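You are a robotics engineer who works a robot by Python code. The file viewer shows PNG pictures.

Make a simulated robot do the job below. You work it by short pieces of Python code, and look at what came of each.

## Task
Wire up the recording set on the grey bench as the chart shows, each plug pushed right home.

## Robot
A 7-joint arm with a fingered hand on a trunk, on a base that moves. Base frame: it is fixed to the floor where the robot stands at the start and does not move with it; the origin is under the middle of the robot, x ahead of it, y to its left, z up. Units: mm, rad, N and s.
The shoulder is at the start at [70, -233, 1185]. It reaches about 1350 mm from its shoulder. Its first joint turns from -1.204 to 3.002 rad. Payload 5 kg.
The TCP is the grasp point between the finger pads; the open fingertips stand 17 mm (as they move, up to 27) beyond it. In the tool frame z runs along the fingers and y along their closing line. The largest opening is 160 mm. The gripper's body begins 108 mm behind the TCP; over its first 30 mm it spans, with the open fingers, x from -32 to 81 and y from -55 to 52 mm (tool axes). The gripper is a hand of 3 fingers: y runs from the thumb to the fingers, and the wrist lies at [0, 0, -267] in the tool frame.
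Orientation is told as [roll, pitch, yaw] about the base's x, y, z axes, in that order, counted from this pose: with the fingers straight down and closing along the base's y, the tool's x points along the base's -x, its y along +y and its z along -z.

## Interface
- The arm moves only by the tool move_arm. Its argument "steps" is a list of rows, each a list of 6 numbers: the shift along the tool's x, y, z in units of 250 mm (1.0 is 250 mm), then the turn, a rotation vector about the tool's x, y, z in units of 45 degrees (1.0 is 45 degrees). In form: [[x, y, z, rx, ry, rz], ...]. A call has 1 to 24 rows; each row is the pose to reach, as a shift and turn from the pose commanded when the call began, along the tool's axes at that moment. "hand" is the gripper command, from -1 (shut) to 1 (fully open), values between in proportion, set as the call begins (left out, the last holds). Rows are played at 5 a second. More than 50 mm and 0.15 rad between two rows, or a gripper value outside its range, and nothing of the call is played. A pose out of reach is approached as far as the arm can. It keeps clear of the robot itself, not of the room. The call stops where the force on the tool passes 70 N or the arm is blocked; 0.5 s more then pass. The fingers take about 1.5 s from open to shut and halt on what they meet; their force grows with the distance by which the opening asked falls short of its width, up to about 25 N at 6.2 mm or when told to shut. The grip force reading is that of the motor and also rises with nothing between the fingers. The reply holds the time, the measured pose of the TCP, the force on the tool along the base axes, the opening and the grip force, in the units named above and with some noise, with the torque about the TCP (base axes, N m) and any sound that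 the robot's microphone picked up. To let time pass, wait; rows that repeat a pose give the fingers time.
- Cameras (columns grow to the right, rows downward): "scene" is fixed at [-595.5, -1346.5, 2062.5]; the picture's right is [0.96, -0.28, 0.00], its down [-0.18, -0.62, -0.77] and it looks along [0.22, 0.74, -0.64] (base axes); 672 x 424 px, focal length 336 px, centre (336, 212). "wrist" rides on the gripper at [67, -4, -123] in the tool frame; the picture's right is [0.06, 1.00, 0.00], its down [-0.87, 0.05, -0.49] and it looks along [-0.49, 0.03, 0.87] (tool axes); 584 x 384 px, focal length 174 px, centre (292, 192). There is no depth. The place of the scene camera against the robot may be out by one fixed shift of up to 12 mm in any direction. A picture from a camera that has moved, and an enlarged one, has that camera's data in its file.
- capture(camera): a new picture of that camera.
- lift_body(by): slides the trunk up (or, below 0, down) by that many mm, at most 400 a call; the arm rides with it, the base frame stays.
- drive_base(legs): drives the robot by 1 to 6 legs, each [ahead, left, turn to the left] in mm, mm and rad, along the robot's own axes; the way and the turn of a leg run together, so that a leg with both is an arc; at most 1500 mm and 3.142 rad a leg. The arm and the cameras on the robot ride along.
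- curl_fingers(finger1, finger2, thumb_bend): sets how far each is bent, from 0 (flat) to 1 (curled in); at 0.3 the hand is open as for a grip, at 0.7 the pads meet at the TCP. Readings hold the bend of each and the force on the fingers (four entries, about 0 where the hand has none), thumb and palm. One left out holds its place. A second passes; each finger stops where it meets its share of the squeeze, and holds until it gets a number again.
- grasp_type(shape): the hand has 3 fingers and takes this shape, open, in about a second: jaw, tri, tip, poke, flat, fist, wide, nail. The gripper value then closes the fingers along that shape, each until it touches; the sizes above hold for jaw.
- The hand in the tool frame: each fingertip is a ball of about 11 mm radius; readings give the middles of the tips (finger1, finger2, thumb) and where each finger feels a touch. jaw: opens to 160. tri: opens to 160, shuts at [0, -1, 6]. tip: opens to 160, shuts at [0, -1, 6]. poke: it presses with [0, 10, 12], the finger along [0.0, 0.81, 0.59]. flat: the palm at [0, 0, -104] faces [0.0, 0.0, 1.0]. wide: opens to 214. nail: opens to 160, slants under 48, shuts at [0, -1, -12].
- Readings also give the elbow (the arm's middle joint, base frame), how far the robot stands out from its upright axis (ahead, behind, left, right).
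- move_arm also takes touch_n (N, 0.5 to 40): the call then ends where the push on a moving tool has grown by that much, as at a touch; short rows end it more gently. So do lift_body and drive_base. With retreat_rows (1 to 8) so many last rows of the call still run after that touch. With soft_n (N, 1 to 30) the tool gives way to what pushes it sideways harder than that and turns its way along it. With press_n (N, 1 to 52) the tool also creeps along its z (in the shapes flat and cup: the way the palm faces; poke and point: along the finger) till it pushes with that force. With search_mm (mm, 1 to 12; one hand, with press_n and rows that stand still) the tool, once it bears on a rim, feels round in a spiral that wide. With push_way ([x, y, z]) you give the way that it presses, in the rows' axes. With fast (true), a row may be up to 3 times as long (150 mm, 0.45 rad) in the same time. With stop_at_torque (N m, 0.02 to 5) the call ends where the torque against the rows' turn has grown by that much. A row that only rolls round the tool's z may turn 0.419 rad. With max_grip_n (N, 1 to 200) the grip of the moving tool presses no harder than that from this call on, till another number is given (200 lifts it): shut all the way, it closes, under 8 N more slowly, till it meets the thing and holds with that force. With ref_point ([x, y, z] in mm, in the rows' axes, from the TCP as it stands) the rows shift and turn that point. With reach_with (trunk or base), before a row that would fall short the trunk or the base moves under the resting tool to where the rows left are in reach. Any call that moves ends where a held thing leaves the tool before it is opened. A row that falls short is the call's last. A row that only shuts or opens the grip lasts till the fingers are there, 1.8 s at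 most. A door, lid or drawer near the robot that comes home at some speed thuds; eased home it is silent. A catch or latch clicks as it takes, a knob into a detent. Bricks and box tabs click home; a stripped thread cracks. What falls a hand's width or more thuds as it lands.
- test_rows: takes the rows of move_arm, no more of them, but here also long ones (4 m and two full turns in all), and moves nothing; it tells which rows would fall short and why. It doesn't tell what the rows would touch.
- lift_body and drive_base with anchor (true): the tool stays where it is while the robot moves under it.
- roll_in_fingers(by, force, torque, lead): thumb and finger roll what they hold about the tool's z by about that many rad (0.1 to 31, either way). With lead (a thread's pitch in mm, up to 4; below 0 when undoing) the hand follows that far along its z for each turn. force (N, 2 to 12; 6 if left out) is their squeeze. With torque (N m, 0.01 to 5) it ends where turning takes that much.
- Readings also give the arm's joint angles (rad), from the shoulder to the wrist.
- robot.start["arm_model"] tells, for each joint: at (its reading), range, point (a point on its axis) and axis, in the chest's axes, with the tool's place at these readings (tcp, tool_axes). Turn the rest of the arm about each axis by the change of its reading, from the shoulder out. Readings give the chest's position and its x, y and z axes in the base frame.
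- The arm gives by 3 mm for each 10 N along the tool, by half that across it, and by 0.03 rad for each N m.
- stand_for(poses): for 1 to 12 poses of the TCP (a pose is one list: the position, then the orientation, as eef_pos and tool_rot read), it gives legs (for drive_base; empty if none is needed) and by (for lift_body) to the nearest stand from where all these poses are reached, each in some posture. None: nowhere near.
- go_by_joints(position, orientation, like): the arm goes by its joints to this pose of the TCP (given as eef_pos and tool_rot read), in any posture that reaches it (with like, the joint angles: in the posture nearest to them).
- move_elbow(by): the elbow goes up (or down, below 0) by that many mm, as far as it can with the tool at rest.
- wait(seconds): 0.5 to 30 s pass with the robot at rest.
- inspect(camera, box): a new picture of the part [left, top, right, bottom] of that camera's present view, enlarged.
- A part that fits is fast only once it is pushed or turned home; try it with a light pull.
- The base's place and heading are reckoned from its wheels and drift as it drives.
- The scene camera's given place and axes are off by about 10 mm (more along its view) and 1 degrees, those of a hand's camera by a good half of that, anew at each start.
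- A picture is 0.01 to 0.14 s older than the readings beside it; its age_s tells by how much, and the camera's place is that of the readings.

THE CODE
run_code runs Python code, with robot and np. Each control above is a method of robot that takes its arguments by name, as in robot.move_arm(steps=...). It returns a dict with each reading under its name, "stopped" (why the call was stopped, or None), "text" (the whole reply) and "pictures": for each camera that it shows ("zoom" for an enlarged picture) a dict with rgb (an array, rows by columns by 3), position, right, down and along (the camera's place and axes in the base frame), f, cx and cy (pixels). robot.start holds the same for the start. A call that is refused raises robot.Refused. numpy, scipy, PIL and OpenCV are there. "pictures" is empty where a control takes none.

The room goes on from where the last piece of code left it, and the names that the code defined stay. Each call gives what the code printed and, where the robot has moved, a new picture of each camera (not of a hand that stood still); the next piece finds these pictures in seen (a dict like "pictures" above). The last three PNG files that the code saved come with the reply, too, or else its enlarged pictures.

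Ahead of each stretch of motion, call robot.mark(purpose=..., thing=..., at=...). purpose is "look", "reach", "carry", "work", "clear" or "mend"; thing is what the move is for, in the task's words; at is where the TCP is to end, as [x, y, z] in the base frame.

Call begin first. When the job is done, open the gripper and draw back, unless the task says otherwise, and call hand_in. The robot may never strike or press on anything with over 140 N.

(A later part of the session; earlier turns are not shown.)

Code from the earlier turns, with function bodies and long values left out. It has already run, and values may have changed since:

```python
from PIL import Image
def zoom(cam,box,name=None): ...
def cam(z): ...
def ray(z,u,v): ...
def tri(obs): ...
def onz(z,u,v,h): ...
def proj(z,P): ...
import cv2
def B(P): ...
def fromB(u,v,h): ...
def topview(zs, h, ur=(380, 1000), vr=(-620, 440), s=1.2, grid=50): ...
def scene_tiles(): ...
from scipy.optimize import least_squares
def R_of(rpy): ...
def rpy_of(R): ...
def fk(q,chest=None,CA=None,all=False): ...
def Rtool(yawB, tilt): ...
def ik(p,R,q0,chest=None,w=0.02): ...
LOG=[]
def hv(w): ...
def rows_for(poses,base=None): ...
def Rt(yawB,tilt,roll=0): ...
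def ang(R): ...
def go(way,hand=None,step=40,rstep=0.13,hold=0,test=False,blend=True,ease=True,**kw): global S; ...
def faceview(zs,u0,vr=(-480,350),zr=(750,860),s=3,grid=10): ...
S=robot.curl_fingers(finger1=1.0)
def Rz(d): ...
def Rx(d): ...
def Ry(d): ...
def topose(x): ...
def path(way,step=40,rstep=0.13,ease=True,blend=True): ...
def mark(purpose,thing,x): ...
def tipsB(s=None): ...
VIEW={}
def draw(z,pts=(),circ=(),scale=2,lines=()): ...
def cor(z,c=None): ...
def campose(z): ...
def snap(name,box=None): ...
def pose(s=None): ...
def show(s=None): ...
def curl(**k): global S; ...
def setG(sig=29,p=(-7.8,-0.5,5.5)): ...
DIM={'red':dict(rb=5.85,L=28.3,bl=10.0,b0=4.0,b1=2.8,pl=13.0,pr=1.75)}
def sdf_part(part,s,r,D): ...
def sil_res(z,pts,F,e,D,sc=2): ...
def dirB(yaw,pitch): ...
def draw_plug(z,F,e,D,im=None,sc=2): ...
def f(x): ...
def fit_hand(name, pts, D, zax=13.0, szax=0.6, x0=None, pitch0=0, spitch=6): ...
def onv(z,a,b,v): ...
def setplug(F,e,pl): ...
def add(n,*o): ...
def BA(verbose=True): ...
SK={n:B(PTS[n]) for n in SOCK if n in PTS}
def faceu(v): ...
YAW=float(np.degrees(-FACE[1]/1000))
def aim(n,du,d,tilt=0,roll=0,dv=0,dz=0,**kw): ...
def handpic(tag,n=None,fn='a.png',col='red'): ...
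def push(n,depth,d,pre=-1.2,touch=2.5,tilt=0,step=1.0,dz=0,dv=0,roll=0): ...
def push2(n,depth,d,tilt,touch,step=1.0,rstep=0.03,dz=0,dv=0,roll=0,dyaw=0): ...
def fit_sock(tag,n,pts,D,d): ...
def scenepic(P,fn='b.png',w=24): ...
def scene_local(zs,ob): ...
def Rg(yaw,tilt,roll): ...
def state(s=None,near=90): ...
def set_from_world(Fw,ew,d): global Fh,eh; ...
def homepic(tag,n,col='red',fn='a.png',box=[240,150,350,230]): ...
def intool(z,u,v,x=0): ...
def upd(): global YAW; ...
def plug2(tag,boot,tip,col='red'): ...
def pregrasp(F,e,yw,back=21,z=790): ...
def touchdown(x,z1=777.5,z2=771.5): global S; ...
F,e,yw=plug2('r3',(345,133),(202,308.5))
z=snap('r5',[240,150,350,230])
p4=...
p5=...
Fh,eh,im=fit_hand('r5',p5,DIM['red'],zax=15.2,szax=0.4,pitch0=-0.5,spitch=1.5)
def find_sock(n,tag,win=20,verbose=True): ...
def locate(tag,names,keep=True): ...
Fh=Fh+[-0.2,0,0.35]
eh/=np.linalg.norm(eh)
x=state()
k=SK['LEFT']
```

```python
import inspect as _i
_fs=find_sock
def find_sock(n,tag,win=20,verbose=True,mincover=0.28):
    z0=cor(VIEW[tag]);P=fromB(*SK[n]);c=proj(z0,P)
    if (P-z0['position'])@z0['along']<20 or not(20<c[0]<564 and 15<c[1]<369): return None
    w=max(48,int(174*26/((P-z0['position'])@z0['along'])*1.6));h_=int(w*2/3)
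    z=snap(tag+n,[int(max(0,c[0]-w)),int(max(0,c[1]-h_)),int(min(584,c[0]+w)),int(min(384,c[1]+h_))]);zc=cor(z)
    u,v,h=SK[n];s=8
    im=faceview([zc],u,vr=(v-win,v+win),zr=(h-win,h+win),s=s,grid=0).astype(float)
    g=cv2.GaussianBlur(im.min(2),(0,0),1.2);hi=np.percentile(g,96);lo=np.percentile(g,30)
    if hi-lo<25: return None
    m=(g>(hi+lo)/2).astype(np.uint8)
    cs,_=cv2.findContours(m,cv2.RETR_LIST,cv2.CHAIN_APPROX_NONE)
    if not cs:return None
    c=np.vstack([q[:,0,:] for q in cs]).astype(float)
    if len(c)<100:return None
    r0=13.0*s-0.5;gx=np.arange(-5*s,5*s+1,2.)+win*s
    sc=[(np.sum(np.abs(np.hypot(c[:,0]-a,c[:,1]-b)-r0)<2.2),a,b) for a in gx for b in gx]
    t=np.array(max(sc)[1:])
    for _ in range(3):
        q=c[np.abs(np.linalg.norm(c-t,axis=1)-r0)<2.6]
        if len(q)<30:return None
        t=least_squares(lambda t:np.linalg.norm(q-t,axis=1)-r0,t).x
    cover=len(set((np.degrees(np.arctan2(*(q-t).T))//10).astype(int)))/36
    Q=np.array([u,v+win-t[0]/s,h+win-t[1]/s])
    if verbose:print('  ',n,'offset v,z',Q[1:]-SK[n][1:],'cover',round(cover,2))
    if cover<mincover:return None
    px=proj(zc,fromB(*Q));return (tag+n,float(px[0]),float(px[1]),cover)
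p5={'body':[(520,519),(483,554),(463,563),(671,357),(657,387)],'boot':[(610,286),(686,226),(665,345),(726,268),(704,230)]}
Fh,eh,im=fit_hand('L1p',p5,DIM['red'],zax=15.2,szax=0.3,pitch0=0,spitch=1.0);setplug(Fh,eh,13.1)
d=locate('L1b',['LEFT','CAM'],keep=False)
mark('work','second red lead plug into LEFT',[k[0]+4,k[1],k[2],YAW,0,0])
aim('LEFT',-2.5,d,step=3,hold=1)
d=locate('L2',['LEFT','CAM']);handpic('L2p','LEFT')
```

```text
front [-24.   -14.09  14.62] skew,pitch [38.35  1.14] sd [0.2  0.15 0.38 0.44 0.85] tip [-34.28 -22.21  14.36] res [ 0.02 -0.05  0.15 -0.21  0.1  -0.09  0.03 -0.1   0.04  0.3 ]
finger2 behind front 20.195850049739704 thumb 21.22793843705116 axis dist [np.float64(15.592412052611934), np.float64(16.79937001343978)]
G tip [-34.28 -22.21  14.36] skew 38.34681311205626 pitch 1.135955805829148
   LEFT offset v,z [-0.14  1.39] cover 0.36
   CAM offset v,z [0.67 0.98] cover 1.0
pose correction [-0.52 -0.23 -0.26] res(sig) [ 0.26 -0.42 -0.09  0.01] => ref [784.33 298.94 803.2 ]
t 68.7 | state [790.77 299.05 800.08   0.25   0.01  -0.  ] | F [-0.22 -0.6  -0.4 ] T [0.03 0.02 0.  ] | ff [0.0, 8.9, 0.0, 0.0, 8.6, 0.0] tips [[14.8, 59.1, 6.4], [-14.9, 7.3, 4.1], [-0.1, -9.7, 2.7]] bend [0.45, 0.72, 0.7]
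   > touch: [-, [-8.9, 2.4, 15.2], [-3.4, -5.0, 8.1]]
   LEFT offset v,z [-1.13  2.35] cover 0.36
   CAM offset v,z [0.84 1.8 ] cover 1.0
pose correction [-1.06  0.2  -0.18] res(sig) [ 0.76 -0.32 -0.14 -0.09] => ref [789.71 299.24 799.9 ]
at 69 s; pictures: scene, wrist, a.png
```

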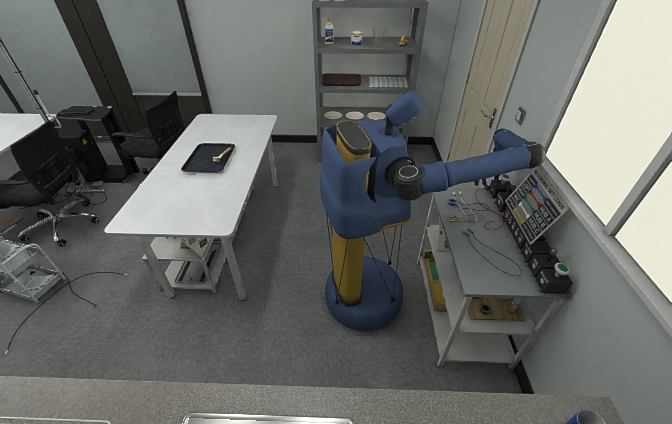

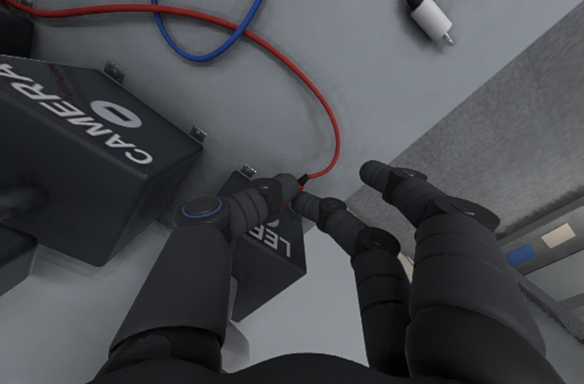

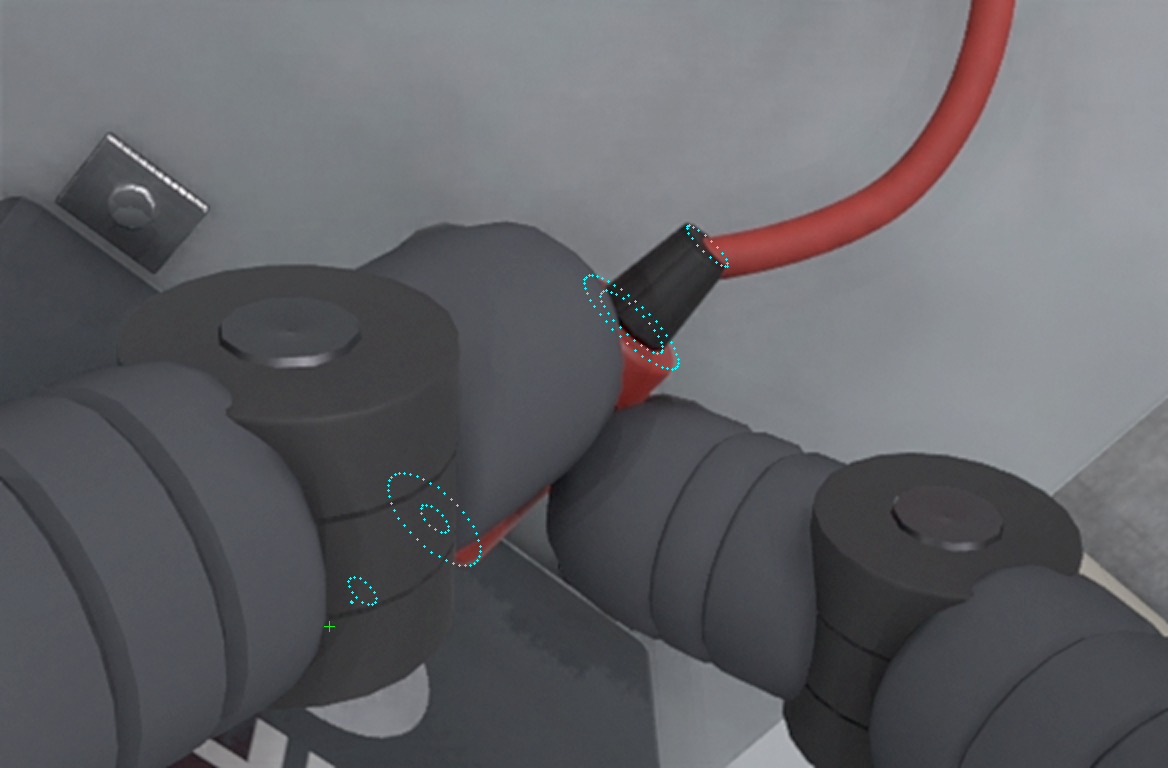

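```python
push('LEFT',5.5,d,pre=-1.5,touch=2.5,step=0.9,dz=0.3)
d=locate('L3',['LEFT','CAM']);handpic('L3p','LEFT');print('depth',state()[0]+d[0]-SK['LEFT'][0])
```

```text
t 71.5 | state [799.22 296.97 801.37   0.28  -0.01  -0.09] | F [-1.07  0.38 -1.4 ] T [0.01 0.03 0.01] | ff [0.1, 8.9, 0.0, 0.1, 7.9, 0.0] tips [[14.8, 59.1, 6.4], [-14.9, 7.3, 4.1], [-0.1, -9.7, 2.7]] bend [0.45, 0.72, 0.7]
   > touch: [-, [-8.9, 3.3, 15.4], [-3.2, -4.3, 9.4]]
   > stopped in row 11: the force on the tool changed by as much as was asked; the commanded pose now lies on the row's line, as far along as the tool got
   LEFT offset v,z [-2.1   3.34] cover 0.39
   CAM offset v,z [1.27 2.98] cover 1.0
pose correction [-1.63  0.53 -0.05] res(sig) [ 1.06  0.01 -0.06 -0.38] => ref [797.59 297.51 801.32]
depth 4.7031806875826305
at 72 s; pictures: scene, wrist, a.png
```

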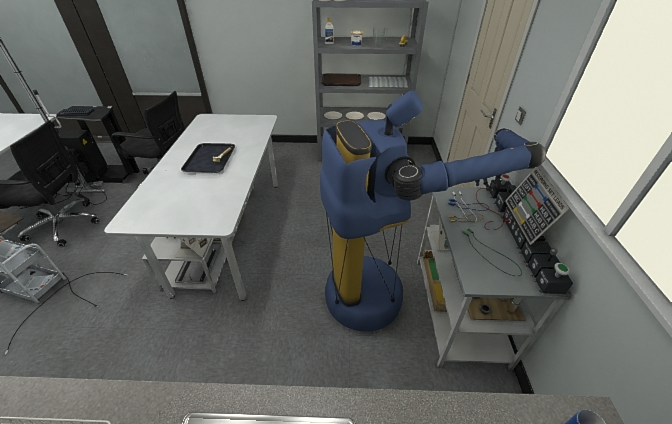

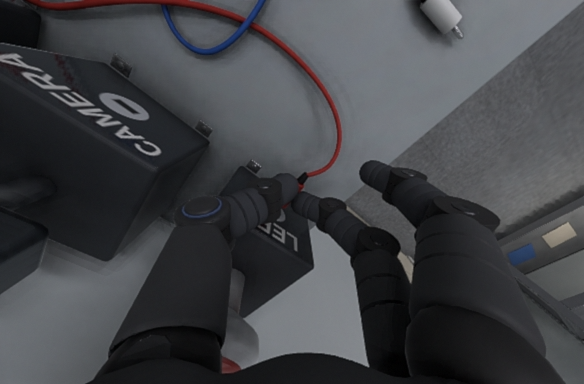

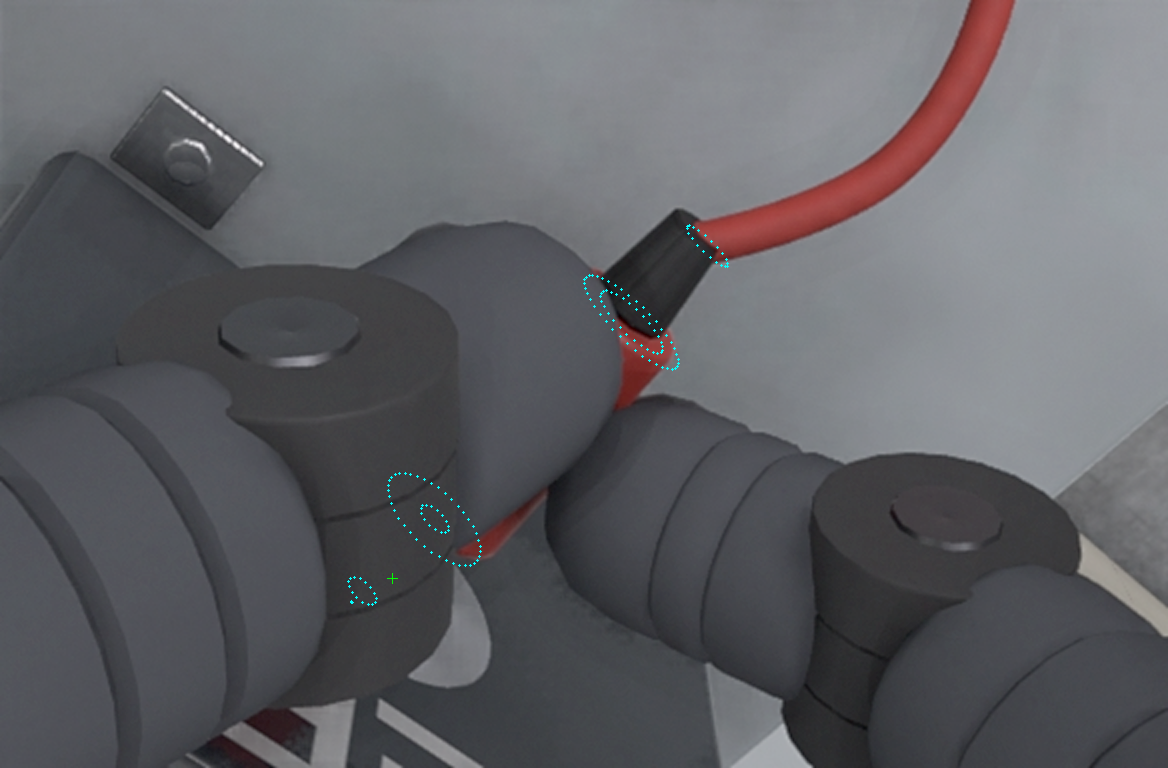

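```python
pts={'body':[(520,515),(490,548),(466,555),(668,342),(650,378),(598,272)],'boot':[(606,272),(676,211),(662,331),(717,252),(695,215)]}
Fw,ew,im=fit_sock('L3p','LEFT',pts,DIM['red'],d)
def to_boot(n,gap,d,col='red',tilt=5,roll=3,droop=2.5,f2=0.635,tb=0.70,side=2.0):
    D=DIM[col];k=SK[n]-d
    curl(finger2=f2,thumb_bend=tb)
    setG(33,(-7.6,-1.5,4.8));s0=state();print('now',s0+np.r_[d,0,0,0])
    du=-(gap+D['L']+7.0);vv=k[1]+du*np.radians(YAW)-side
    return go([[k[0]+du+1,vv-0.5,s0[2]-1,(s0[3]+YAW)/2,tilt/2,roll/2],[k[0]+du,vv,k[2]-droop,YAW,tilt,roll]],step=5,rstep=0.05,blend=False,ease=False,hold=1)
def freepic(tag,fn='a.png',box=[240,150,350,230]):
    z=cor(snap(tag,box));p,R=z['pose'];Image.fromarray(draw(z,circ=[(p+R@t,r_) for t,r_ in zip(z['tips'],(11,11,12))])).save(fn)
to_boot('LEFT',(fromB(*SK['LEFT'])-Fw)@ew,d)
d=locate('L4',['LEFT','CAM']);freepic('L4p');print(tipsB()+d)
```

```text
gap,yaw,pitch [8.44 2.25 4.53] res [-0.53 -0.58 -0.1  -0.35  0.09 -0.02 -0.04 -0.12  0.    0.21  0.21]
t 72.9 | state [798.87 297.25 801.09   0.24   0.01  -0.1 ] | F [-0.63  0.63 -0.8 ] T [ 0.02 -0.   -0.03] | ff [0.0, 0.0, 0.0, 0.0, 0.2, 0.1] tips [[14.8, 59.1, 6.4], [-14.3, 23.0, 6.0], [-0.1, -9.7, 2.7]] bend [0.45, 0.64, 0.7]
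   > mean force: [-0.61, 0.41, 0.18]
now [763.67 297.35 811.27   5.58  -1.13   0.  ]
t 74.9 | state [750.93 297.73 798.23   0.41   4.89   3.03] | F [-0.7  -1.07  1.3 ] T [ 0.01 -0.01  0.02] | ff [0.0, 0.0, 0.1, 0.0, 1.1, 0.0] tips [[14.8, 59.1, 6.4], [-16.1, 24.8, 6.8], [-0.1, -12.3, 5.3]] bend [0.45, 0.63, 0.7]
   > touch: [-, -, [-8.3, -8.0, 9.4]]
   LEFT offset v,z [-0.25  1.05] cover 0.64
   CAM offset v,z [1.1  0.43] cover 1.0
pose correction [-0.83 -0.46  0.3 ] res(sig) [ 0.78 -0.52 -0.5   0.09] => ref [750.1  297.26 798.52]
[[698.36 335.78 794.56]
 [742.92 324.   797.33]
 [749.83 284.16 797.3 ]]
at 75 s; pictures: scene, wrist, a.png
```

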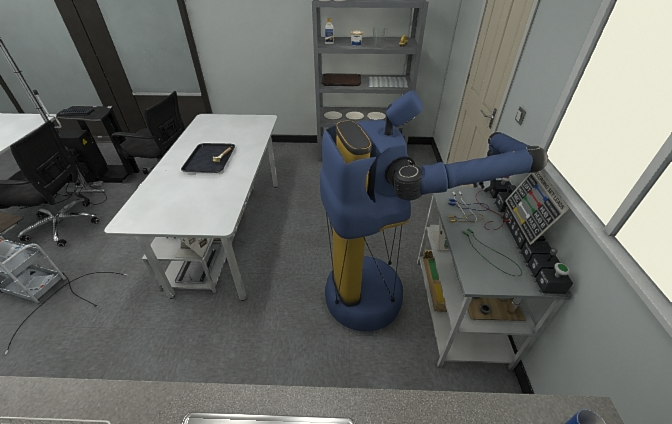

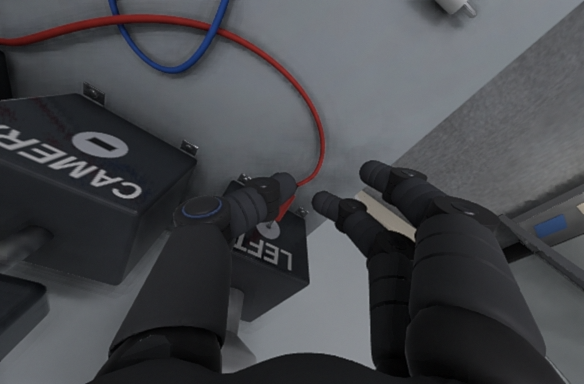

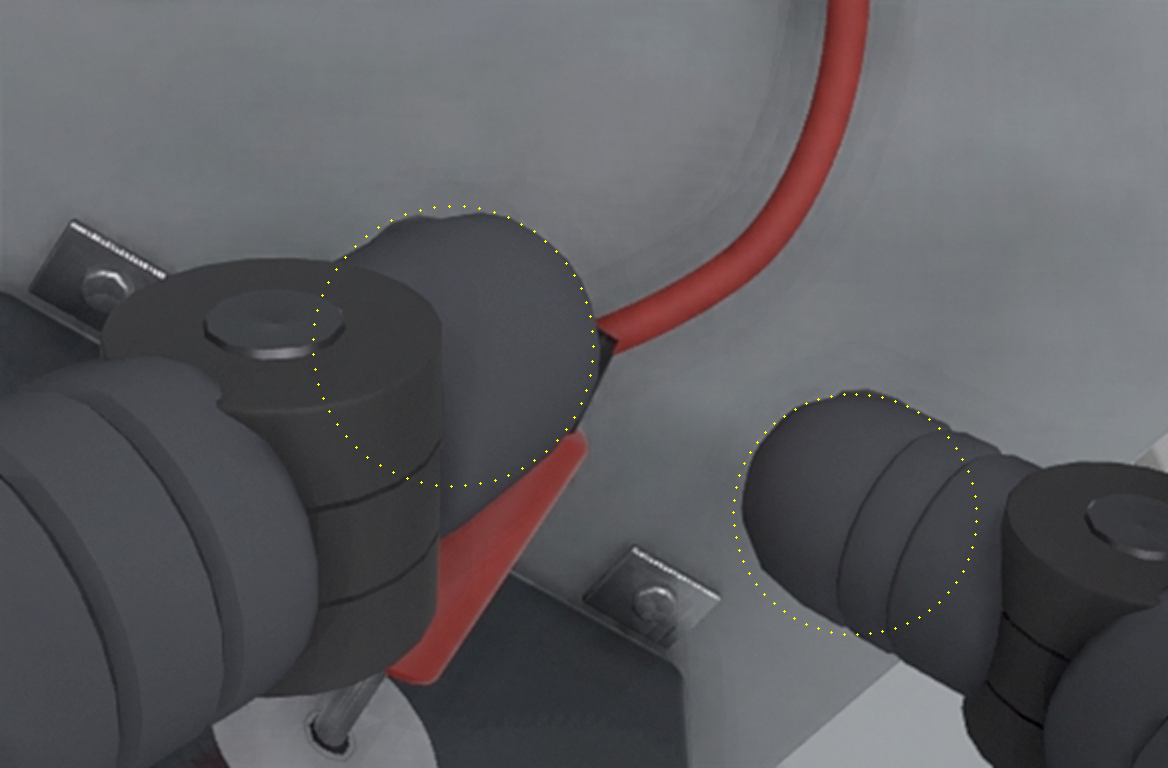

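```python
pts={'body':[(586,452),(510,571),(438,677),(420,684),(392,673),(580,434)],'boot':[(581,422),(616,337)]}
Fw,ew,im=fit_sock('L4p','LEFT',pts,DIM['red'],d);Image.fromarray(im).save('a.png')
print('shoulder',B(Fw-28.4*ew),'boot mid',B(Fw-35*ew))
zs=scenepic([770,299,800])
```

```text
gap,yaw,pitch [12.29  5.4   8.57] res [-0.08  0.06  0.07  0.12 -0.45 -0.32  0.15 -0.01]
shoulder [752.86 295.   794.88] boot mid [746.37 294.33 793.89]
at 75 s; pictures: a.png, b.png
```

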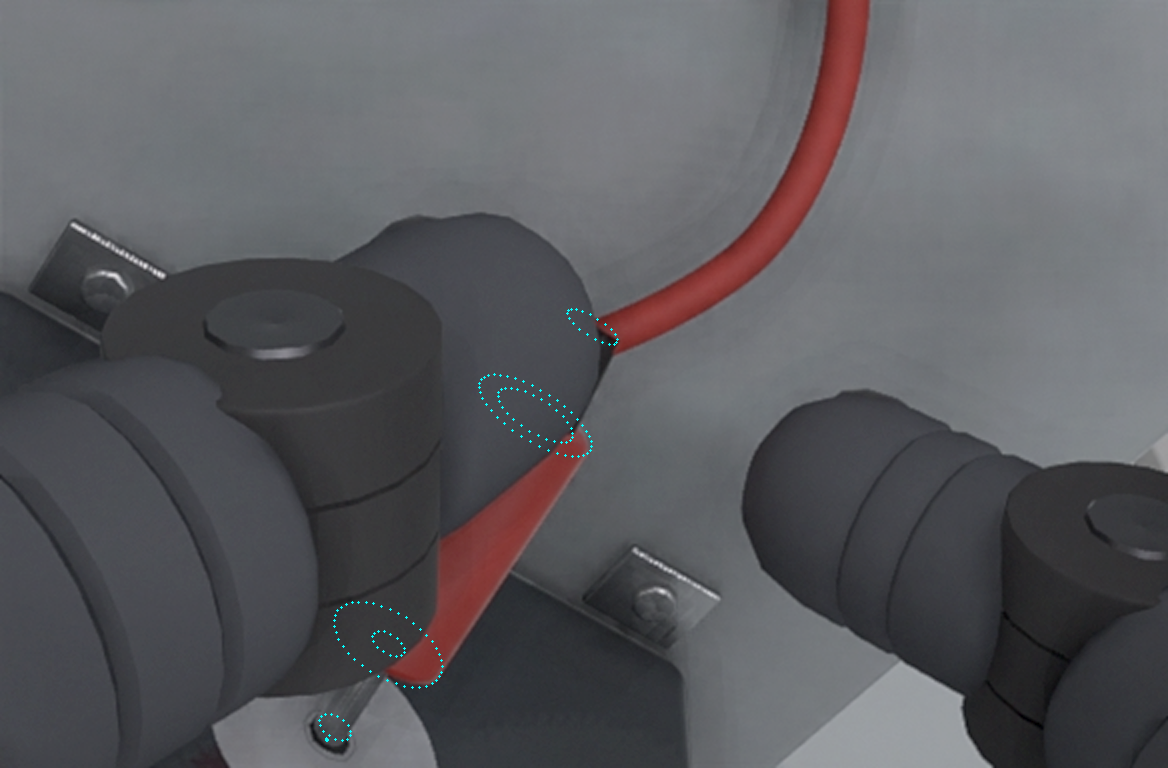

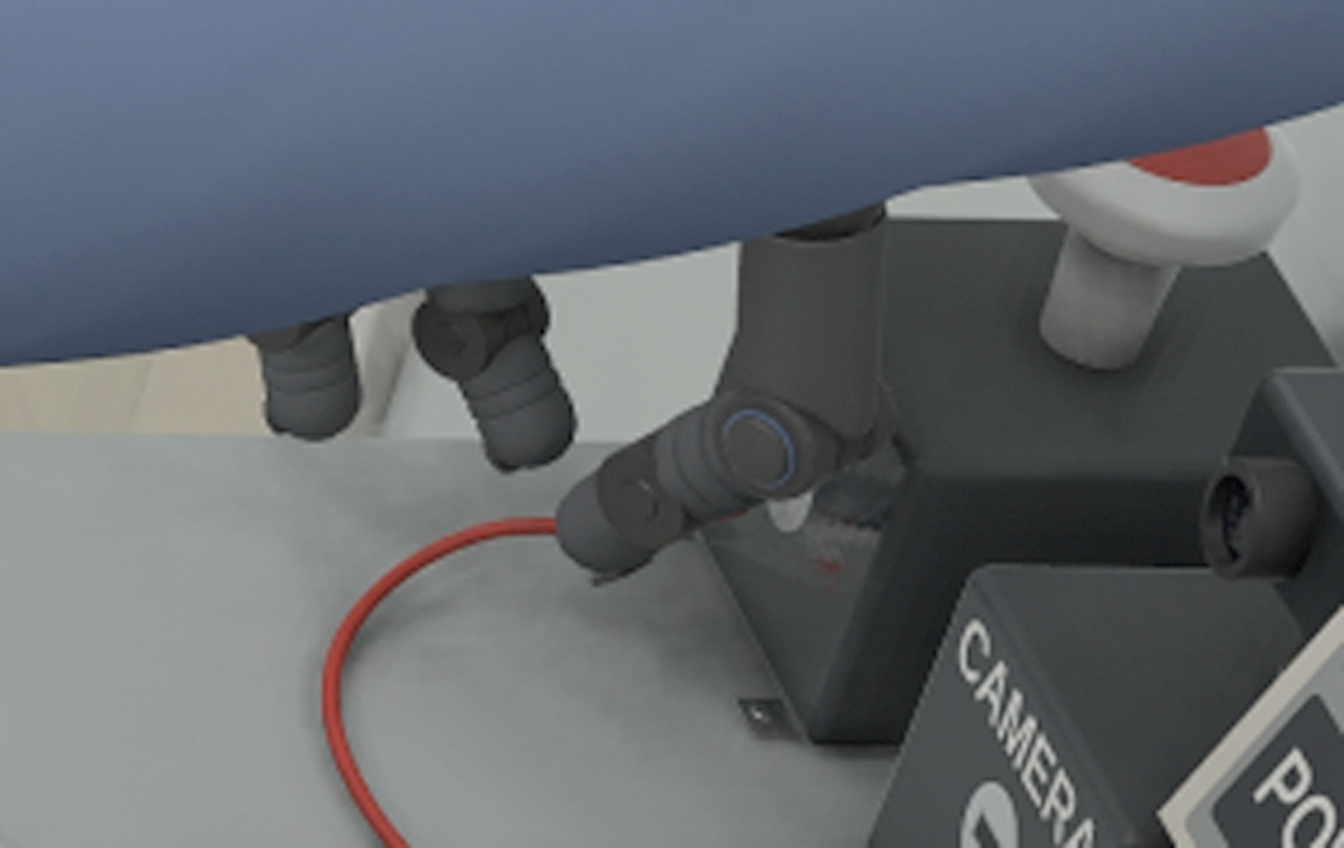

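```python
curl(finger2=0.70)
d=locate('L5',['LEFT','CAM']);freepic('L5p');print(tipsB()+d)
```

```text
t 76.2 | state [751.   297.83 798.24   0.42   4.88   3.05] | F [-1.01 -0.44  0.  ] T [ 0.    0.02 -0.03] | ff [0.0, 0.2, 0.0, 0.0, 0.5, 0.1] tips [[14.8, 59.1, 6.4], [-14.8, 11.1, 7.0], [0.2, -10.2, 3.8]] bend [0.45, 0.7, 0.71]
   > mean force: [-0.84, -0.45, 0.57]
   > touch: [-, -, [-8.6, -5.9, 9.2]]
   LEFT offset v,z [-0.11  0.94] cover 0.64
   CAM offset v,z [1.21 0.32] cover 1.0
pose correction [-0.81 -0.58  0.38] res(sig) [ 0.76 -0.52 -0.54  0.09] => ref [750.19 297.24 798.62]
[[698.44 335.76 794.68]
 [749.45 311.83 797.13]
 [748.39 285.66 798.85]]
at 76 s; pictures: scene, wrist, a.png
```

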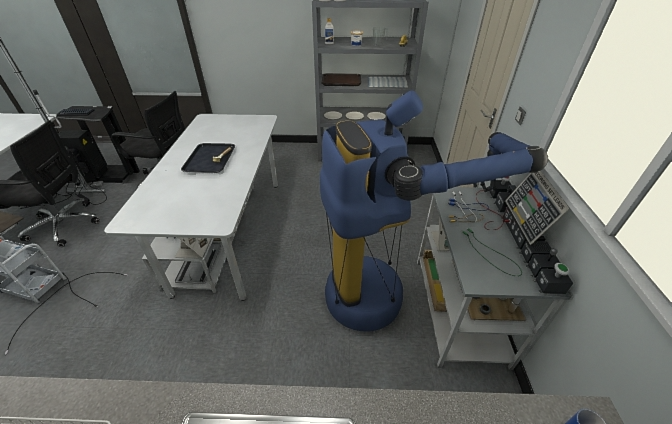

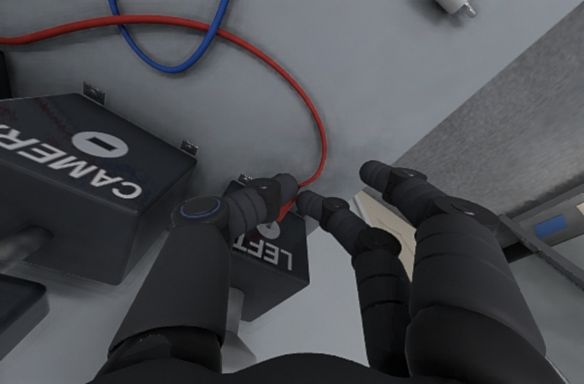

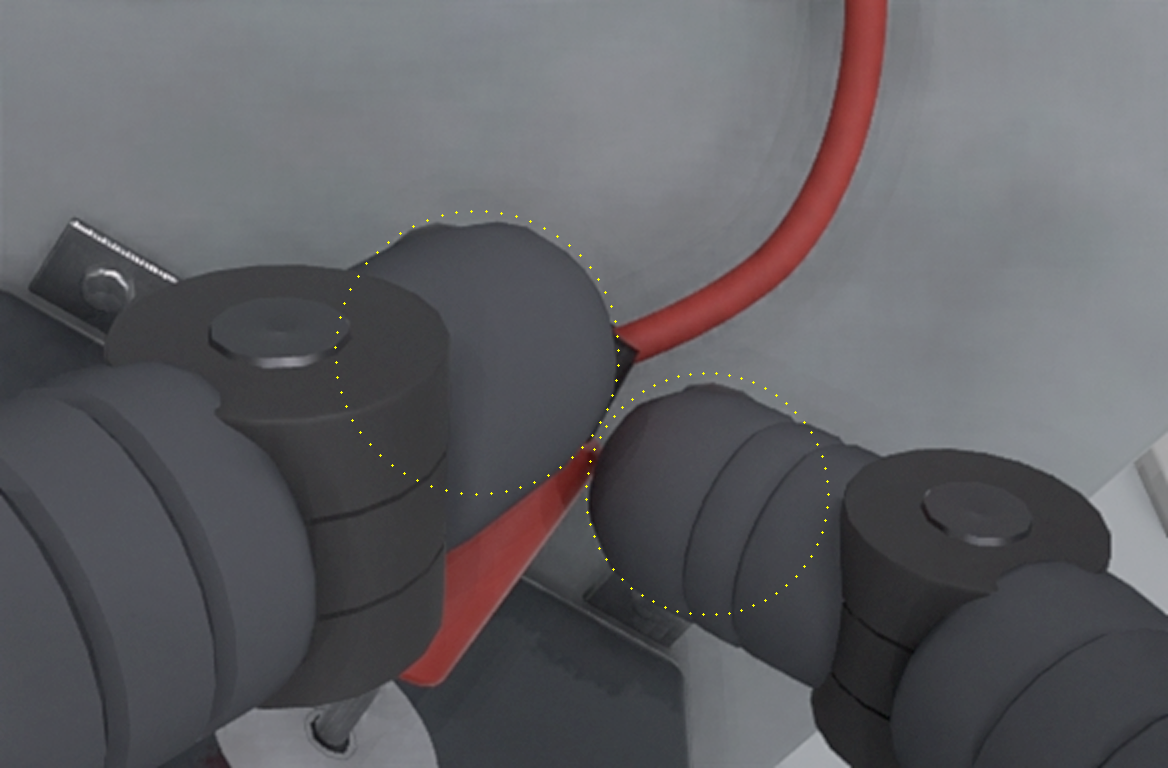

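```python
pts={'body':[(590,468),(520,571),(443,679),(425,686),(404,675)],'boot':[(613,398),(637,354),(622,335)],'pin':[(338,709),(321,727),(374,704),(350,734)]}
z=cor(VIEW['L5p']);z['position']=z['position']+fromB(*d);K=fromB(*SK['LEFT']);p,R=pose();T=np.array([p+fromB(*d)+R@np.array(t) for t in S['fingertips']])
def ballgap(c,r,F,e,D):
    X=c-F;s=X@e;rr=np.linalg.norm(X-s*e);return min(sdf_part('body',s,rr,D),sdf_part('boot',s,rr,D))-r
for pit in (8,11,14,17,20):
    def un(x):
        e=dirB(YAW+x[1],pit);return K+fromB(0,x[2],x[3])-e*x[0],e
    s=least_squares(lambda x:np.r_[sil_res(z,pts,*un(x),DIM['red'])/0.15,x[2:]/0.4],[10,3,0,0],jac='3-point')
    F,e=un(s.x);print(pit,s.x,'cost',round(s.cost,1),'shoulder',B(F-28.4*e),'gaps f2,thumb',ballgap(T[1],11,F,e,DIM['red']),ballgap(T[2],12,F,e,DIM['red']))
    if pit==14: Image.fromarray(draw_plug(z,F,e,DIM['red'])).save('a.png')
```

```text
8 [12.35  3.75  0.4  -0.38] cost 32.0 shoulder [752.64 296.54 794.89] gaps f2,thumb -0.8548712349833867 -4.443553827682116
11 [11.63  2.7   0.5  -0.53] cost 31.0 shoulder [753.65 297.44 792.78] gaps f2,thumb -0.903345211309551 -2.7283304878730874
14 [11.09  1.61  0.54 -0.51] cost 30.4 shoulder [754.59 298.25 790.88] gaps f2,thumb -0.637903542075593 -1.0421791470648465
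17 [10.66  0.43  0.5  -0.4 ] cost 28.2 shoulder [755.54 299.02 789.12] gaps f2,thumb -0.13096435666815331 0.6539944099179458
20 [10.41 -0.8   0.43 -0.21] cost 25.2 shoulder [756.42 299.75 787.46] gaps f2,thumb 0.527302500633887 2.317132586289402
at 76 s; pictures: a.png
```

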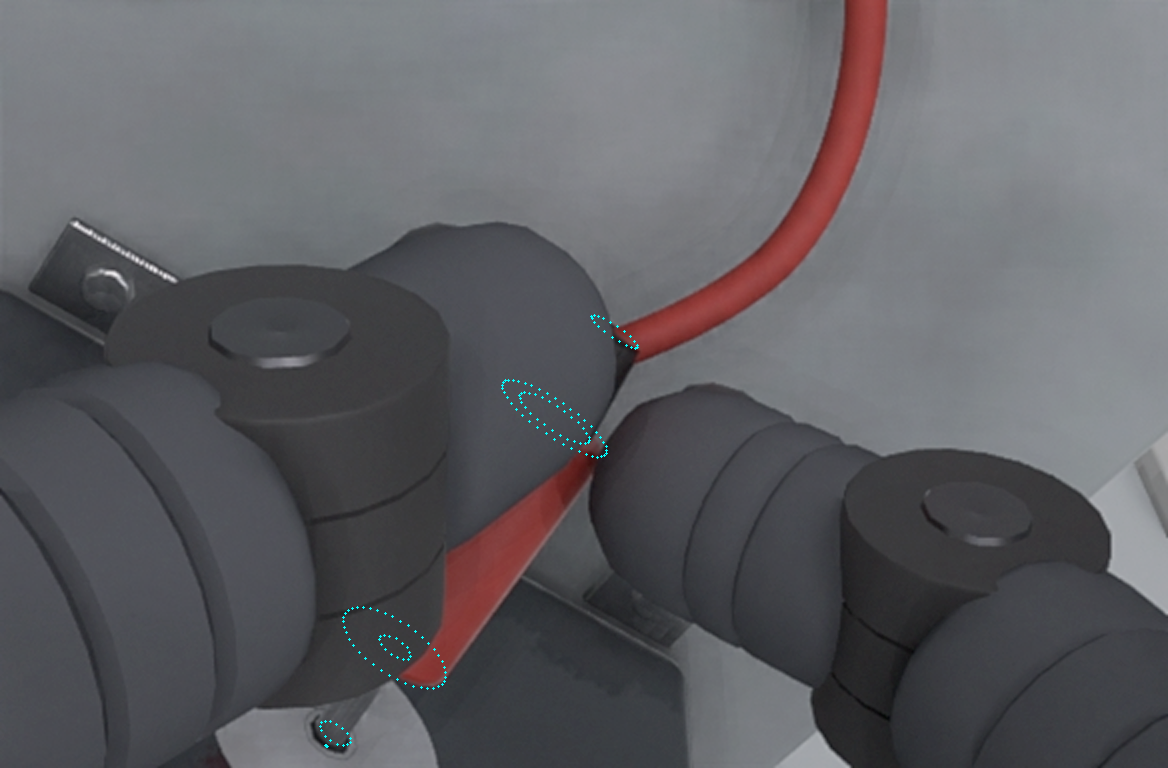

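```python
mark('mend','second red lead plug in LEFT',[760,299,793,YAW,12,3])
curl(finger2=0.66,thumb_bend=0.66)
d=locate('L6',['LEFT','CAM']);freepic('L6p');print(tipsB()+d)
```

```text
t 77.4 | state [750.93 297.97 798.14   0.44   4.87   3.06] | F [-0.25  0.13 -0.2 ] T [0.01 0.01 0.01] | ff [0.1, 0.0, 0.0, 0.0, 0.0, 0.0] tips [[14.8, 59.1, 6.4], [-15.0, 18.6, 6.7], [-0.1, -20.7, 5.1]] bend [0.45, 0.66, 0.66]
   > mean force: [-0.11, -0.06, -0.03]
   LEFT offset v,z [-0.13  0.98] cover 0.69
   CAM offset v,z [1.12 0.35] cover 1.0
pose correction [-0.78 -0.53  0.32] res(sig) [ 0.73 -0.54 -0.51  0.11] => ref [750.16 297.44 798.46]
[[698.39 335.94 794.53]
 [745.43 318.39 797.28]
 [754.49 277.31 797.43]]
at 77 s; pictures: scene, wrist, a.png
```

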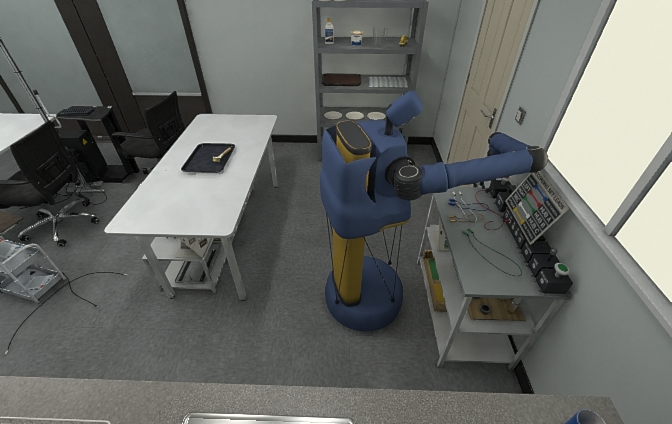

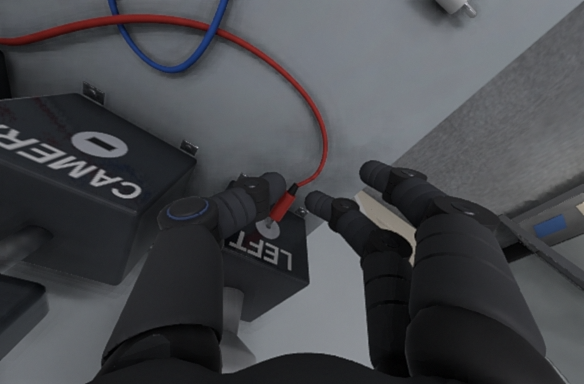

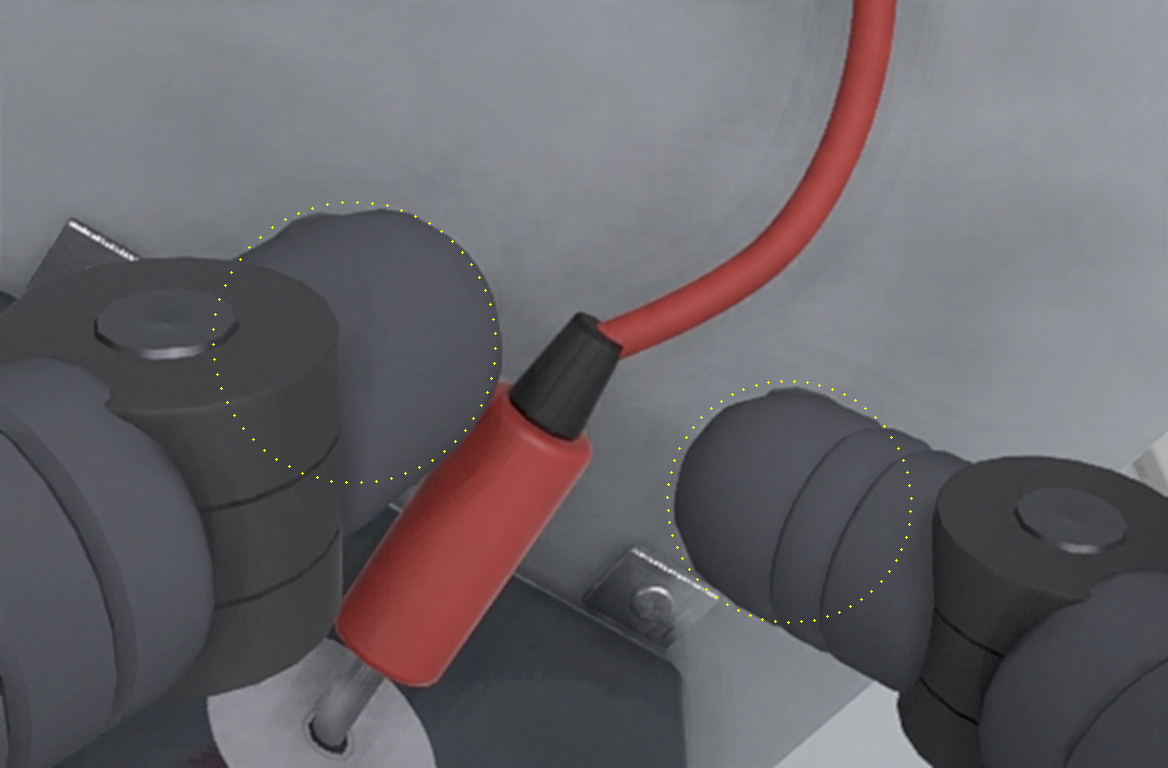

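```python
pts={'body':[(497,390),(410,503),(340,612),(590,462),(520,570),(441,679),(420,686),(375,669),(340,637),(503,383),(591,446)],'boot':[(514,388),(578,314),(582,430),(622,350),(600,324)],'pin':[(345,675),(320,718),(374,699),(350,733)]}
z=cor(VIEW['L6p']);z['position']=z['position']+fromB(*d)
for pit in (8,11,14,17,20,23):
    def un(x):
        e=dirB(YAW+x[1],pit);return K+fromB(0,x[2],x[3])-e*x[0],e
    s=least_squares(lambda x:np.r_[sil_res(z,pts,*un(x),DIM['red'])/0.15,x[2:]/0.4],[10,3,0,0],jac='3-point')
    F,e=un(s.x);print(pit,s.x,'cost',round(s.cost,1),'shoulder',B(F-28.4*e))
    if pit==17: Image.fromarray(draw_plug(z,F,e,DIM['red'])).save('a.png')
    if pit==11: Image.fromarray(draw_plug(z,F,e,DIM['red'])).save('b.png')
```

```text
8 [11.99  4.43  0.17 -0.15] cost 15.1 shoulder [753.03 295.87 795.17]
11 [11.33  3.41  0.17 -0.16] cost 14.9 shoulder [753.97 296.65 793.2 ]
14 [10.82  2.36  0.15 -0.1 ] cost 15.2 shoulder [754.88 297.39 791.36]
17 [10.46  1.28  0.1   0.07] cost 16.4 shoulder [755.74 298.08 789.65]
20 [10.27  0.18  0.01  0.35] cost 18.9 shoulder [756.55 298.72 788.06]
23 [10.23 -0.98 -0.11  0.73] cost 24.6 shoulder [757.33 299.32 786.58]
at 77 s; pictures: b.png, a.png
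```

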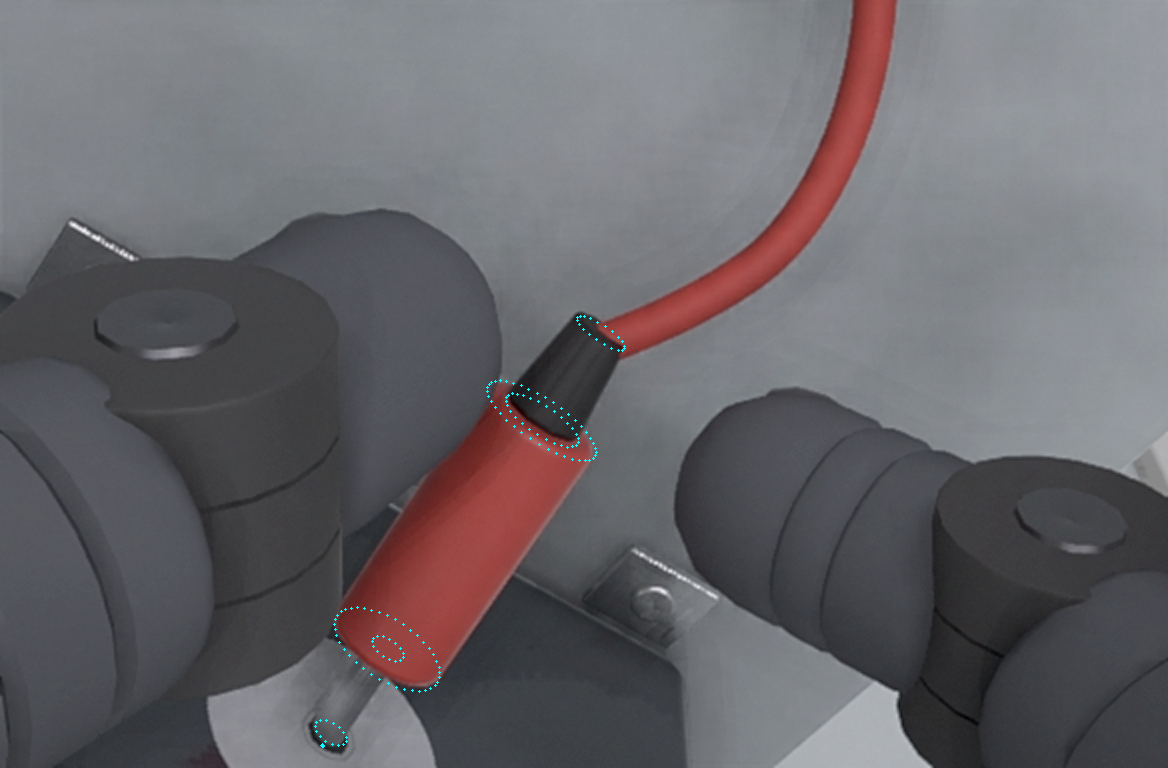

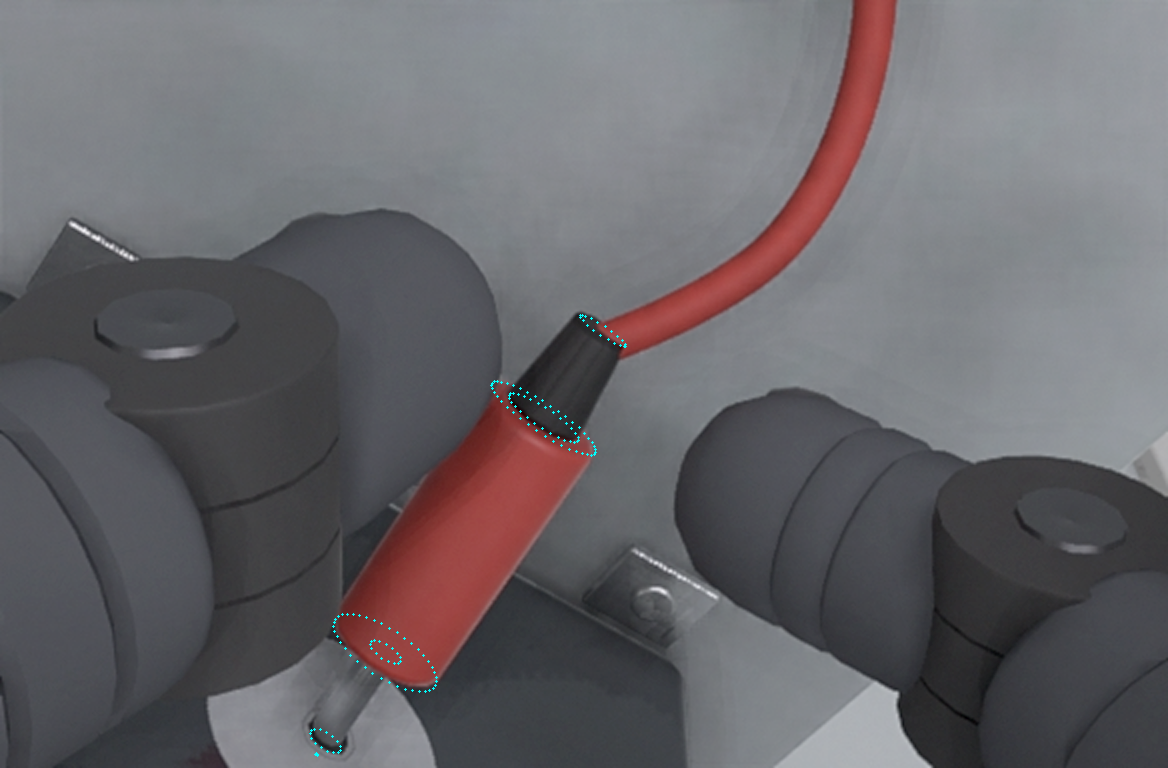

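```python
setG(33,(-7.5,-1.0,5.6))
go([[748.6-d[0],296.8-d[1],790.0-d[2],YAW+1,7,3]],step=4,ease=False)
curl(finger2=0.71,thumb_bend=0.71)
d=locate('L7',['LEFT','CAM']);freepic('L7p');print(tipsB()+d)
```

```text
t 78.1 | state [749.42 295.94 789.63   1.64   7.11   2.98] | F [ 0.82  0.38 -0.2 ] T [-0.01  0.04  0.02] | ff [0.0, 0.0, 0.0, 0.0, 0.0, 0.0] tips [[14.8, 59.1, 6.4], [-15.0, 18.6, 6.7], [-0.1, -20.7, 5.1]] bend [0.45, 0.66, 0.66]
t 79.4 | state [749.02 296.13 789.66   1.66   7.05   2.99] | F [-0.38  0.19 -0.2 ] T [ 0.03 -0.01  0.02] | ff [0.1, 3.9, 0.1, 0.0, 3.4, 0.0] tips [[14.8, 59.1, 6.4], [-15.2, 9.1, 5.1], [-0.4, -11.2, 3.6]] bend [0.45, 0.71, 0.69]
   > mean force: [-0.11, -0.22, -0.03]
   > touch: [-, [-15.5, 1.5, 2.8], [-5.6, -4.2, 2.2]]
   LEFT offset v,z [1.06 0.33] cover 0.69
   CAM offset v,z [1.49 0.36] cover 1.0
pose correction [-0.37 -1.14  0.03] res(sig) [-0.18 -0.14 -0.19 -0.27] => ref [748.64 294.99 789.7 ]
[[696.6  332.07 784.6 ]
 [749.16 307.62 790.97]
 [748.36 282.47 790.98]]
at 80 s; pictures: scene, wrist, a.png
```

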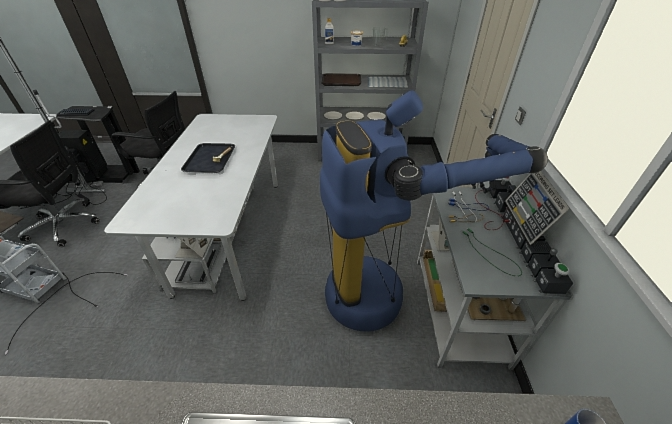

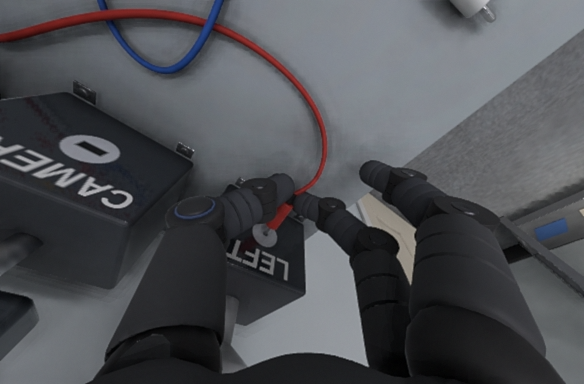

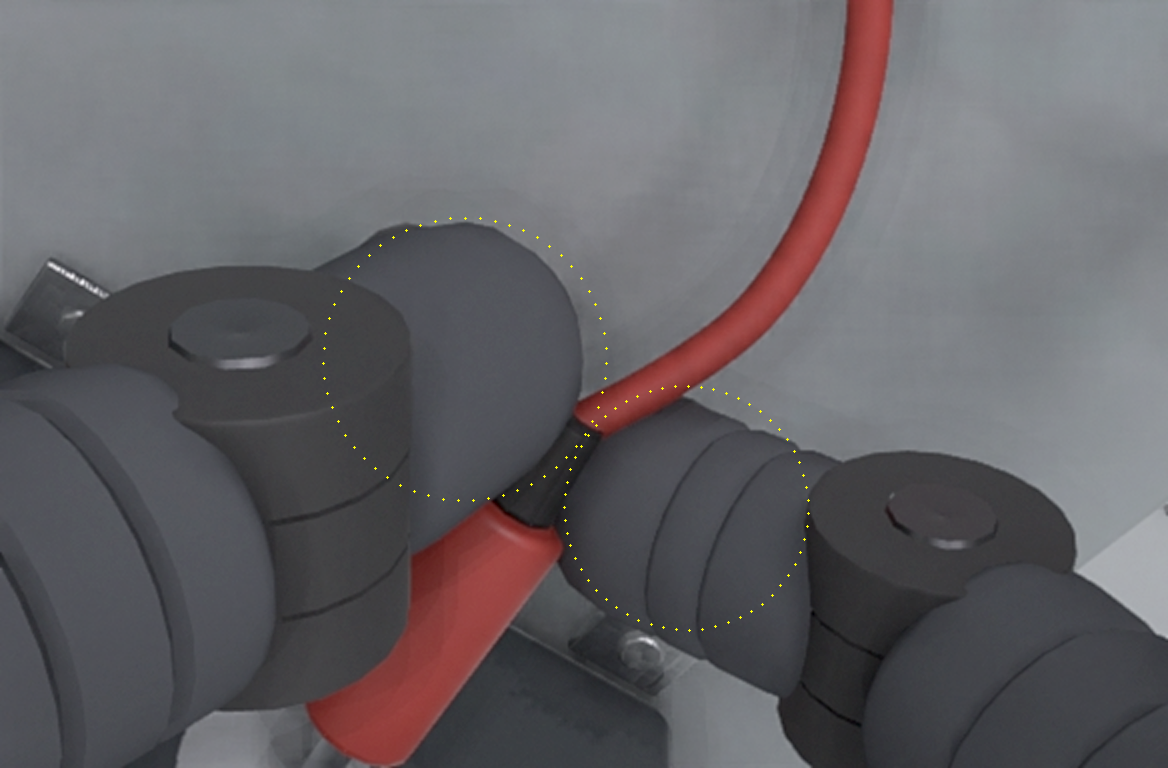

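```python
setG(33,(-8.3,-0.2,2.8));x=state();print(x+np.r_[d,0,0,0]);k=SK['LEFT']-d
mark('work','second red lead plug into LEFT',[k[0]-29,k[1],k[2],YAW,3,3])
go([[x[0]-0.5,k[1]-0.3,k[2],YAW,2,3]],step=3,ease=False,touch_n=5)
go([[k[0]-35,k[1]-0.3,k[2],YAW,4,3]],step=1.5,ease=False,touch_n=10)
d=locate('L8',['LEFT','CAM']);homepic('L8p','LEFT',box=[235,160,345,240]);print(tipsB()+d)
```

```text
[748.51 295.94 792.56   1.66   7.05   2.99]
t 80.7 | state [746.64 300.54 800.77   0.67   2.06   3.11] | F [-1.58  0.   -0.6 ] T [0.01 0.   0.03] | ff [0.0, 4.1, 0.0, 0.0, 3.2, 0.0] tips [[14.8, 59.1, 6.4], [-14.9, 5.0, 3.6], [0.2, -14.4, 3.0]] bend [0.45, 0.72, 0.67]
   > touch: [-, [-16.1, -4.1, 1.9], [-5.8, -8.6, 2.0]]
t 83.3 | state [755.64 300.21 801.41   0.53   3.64   3.09] | F [-2.02  0.38  0.1 ] T [-0.01 -0.    0.01] | ff [0.0, 0.5, 0.0, 0.1, 1.3, 0.0] tips [[14.8, 59.1, 6.4], [-15.1, 9.5, 5.3], [-0.3, -14.5, 4.5]] bend [0.45, 0.71, 0.69]
   > touch: [-, [-16.0, -1.2, 3.0], [-9.8, -10.3, 2.7]]
   > stopped in row 8: the force on the tool changed by as much as was asked; the commanded pose now lies on the row's line, as far along as the tool got
   LEFT offset v,z [-0.85  3.09] cover 0.56
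   CAM offset v,z [1.57 2.61] cover 1.0
pose correction [-1.6  -0.22 -0.75] res(sig) [ 0.69 -0.66 -0.13 -0.27] => ref [754.04 299.99 800.67]
[[702.36 336.98 795.81]
 [754.5  311.95 798.84]
 [755.37 283.76 798.16]]
at 83 s; pictures: scene, wrist, a.png
```

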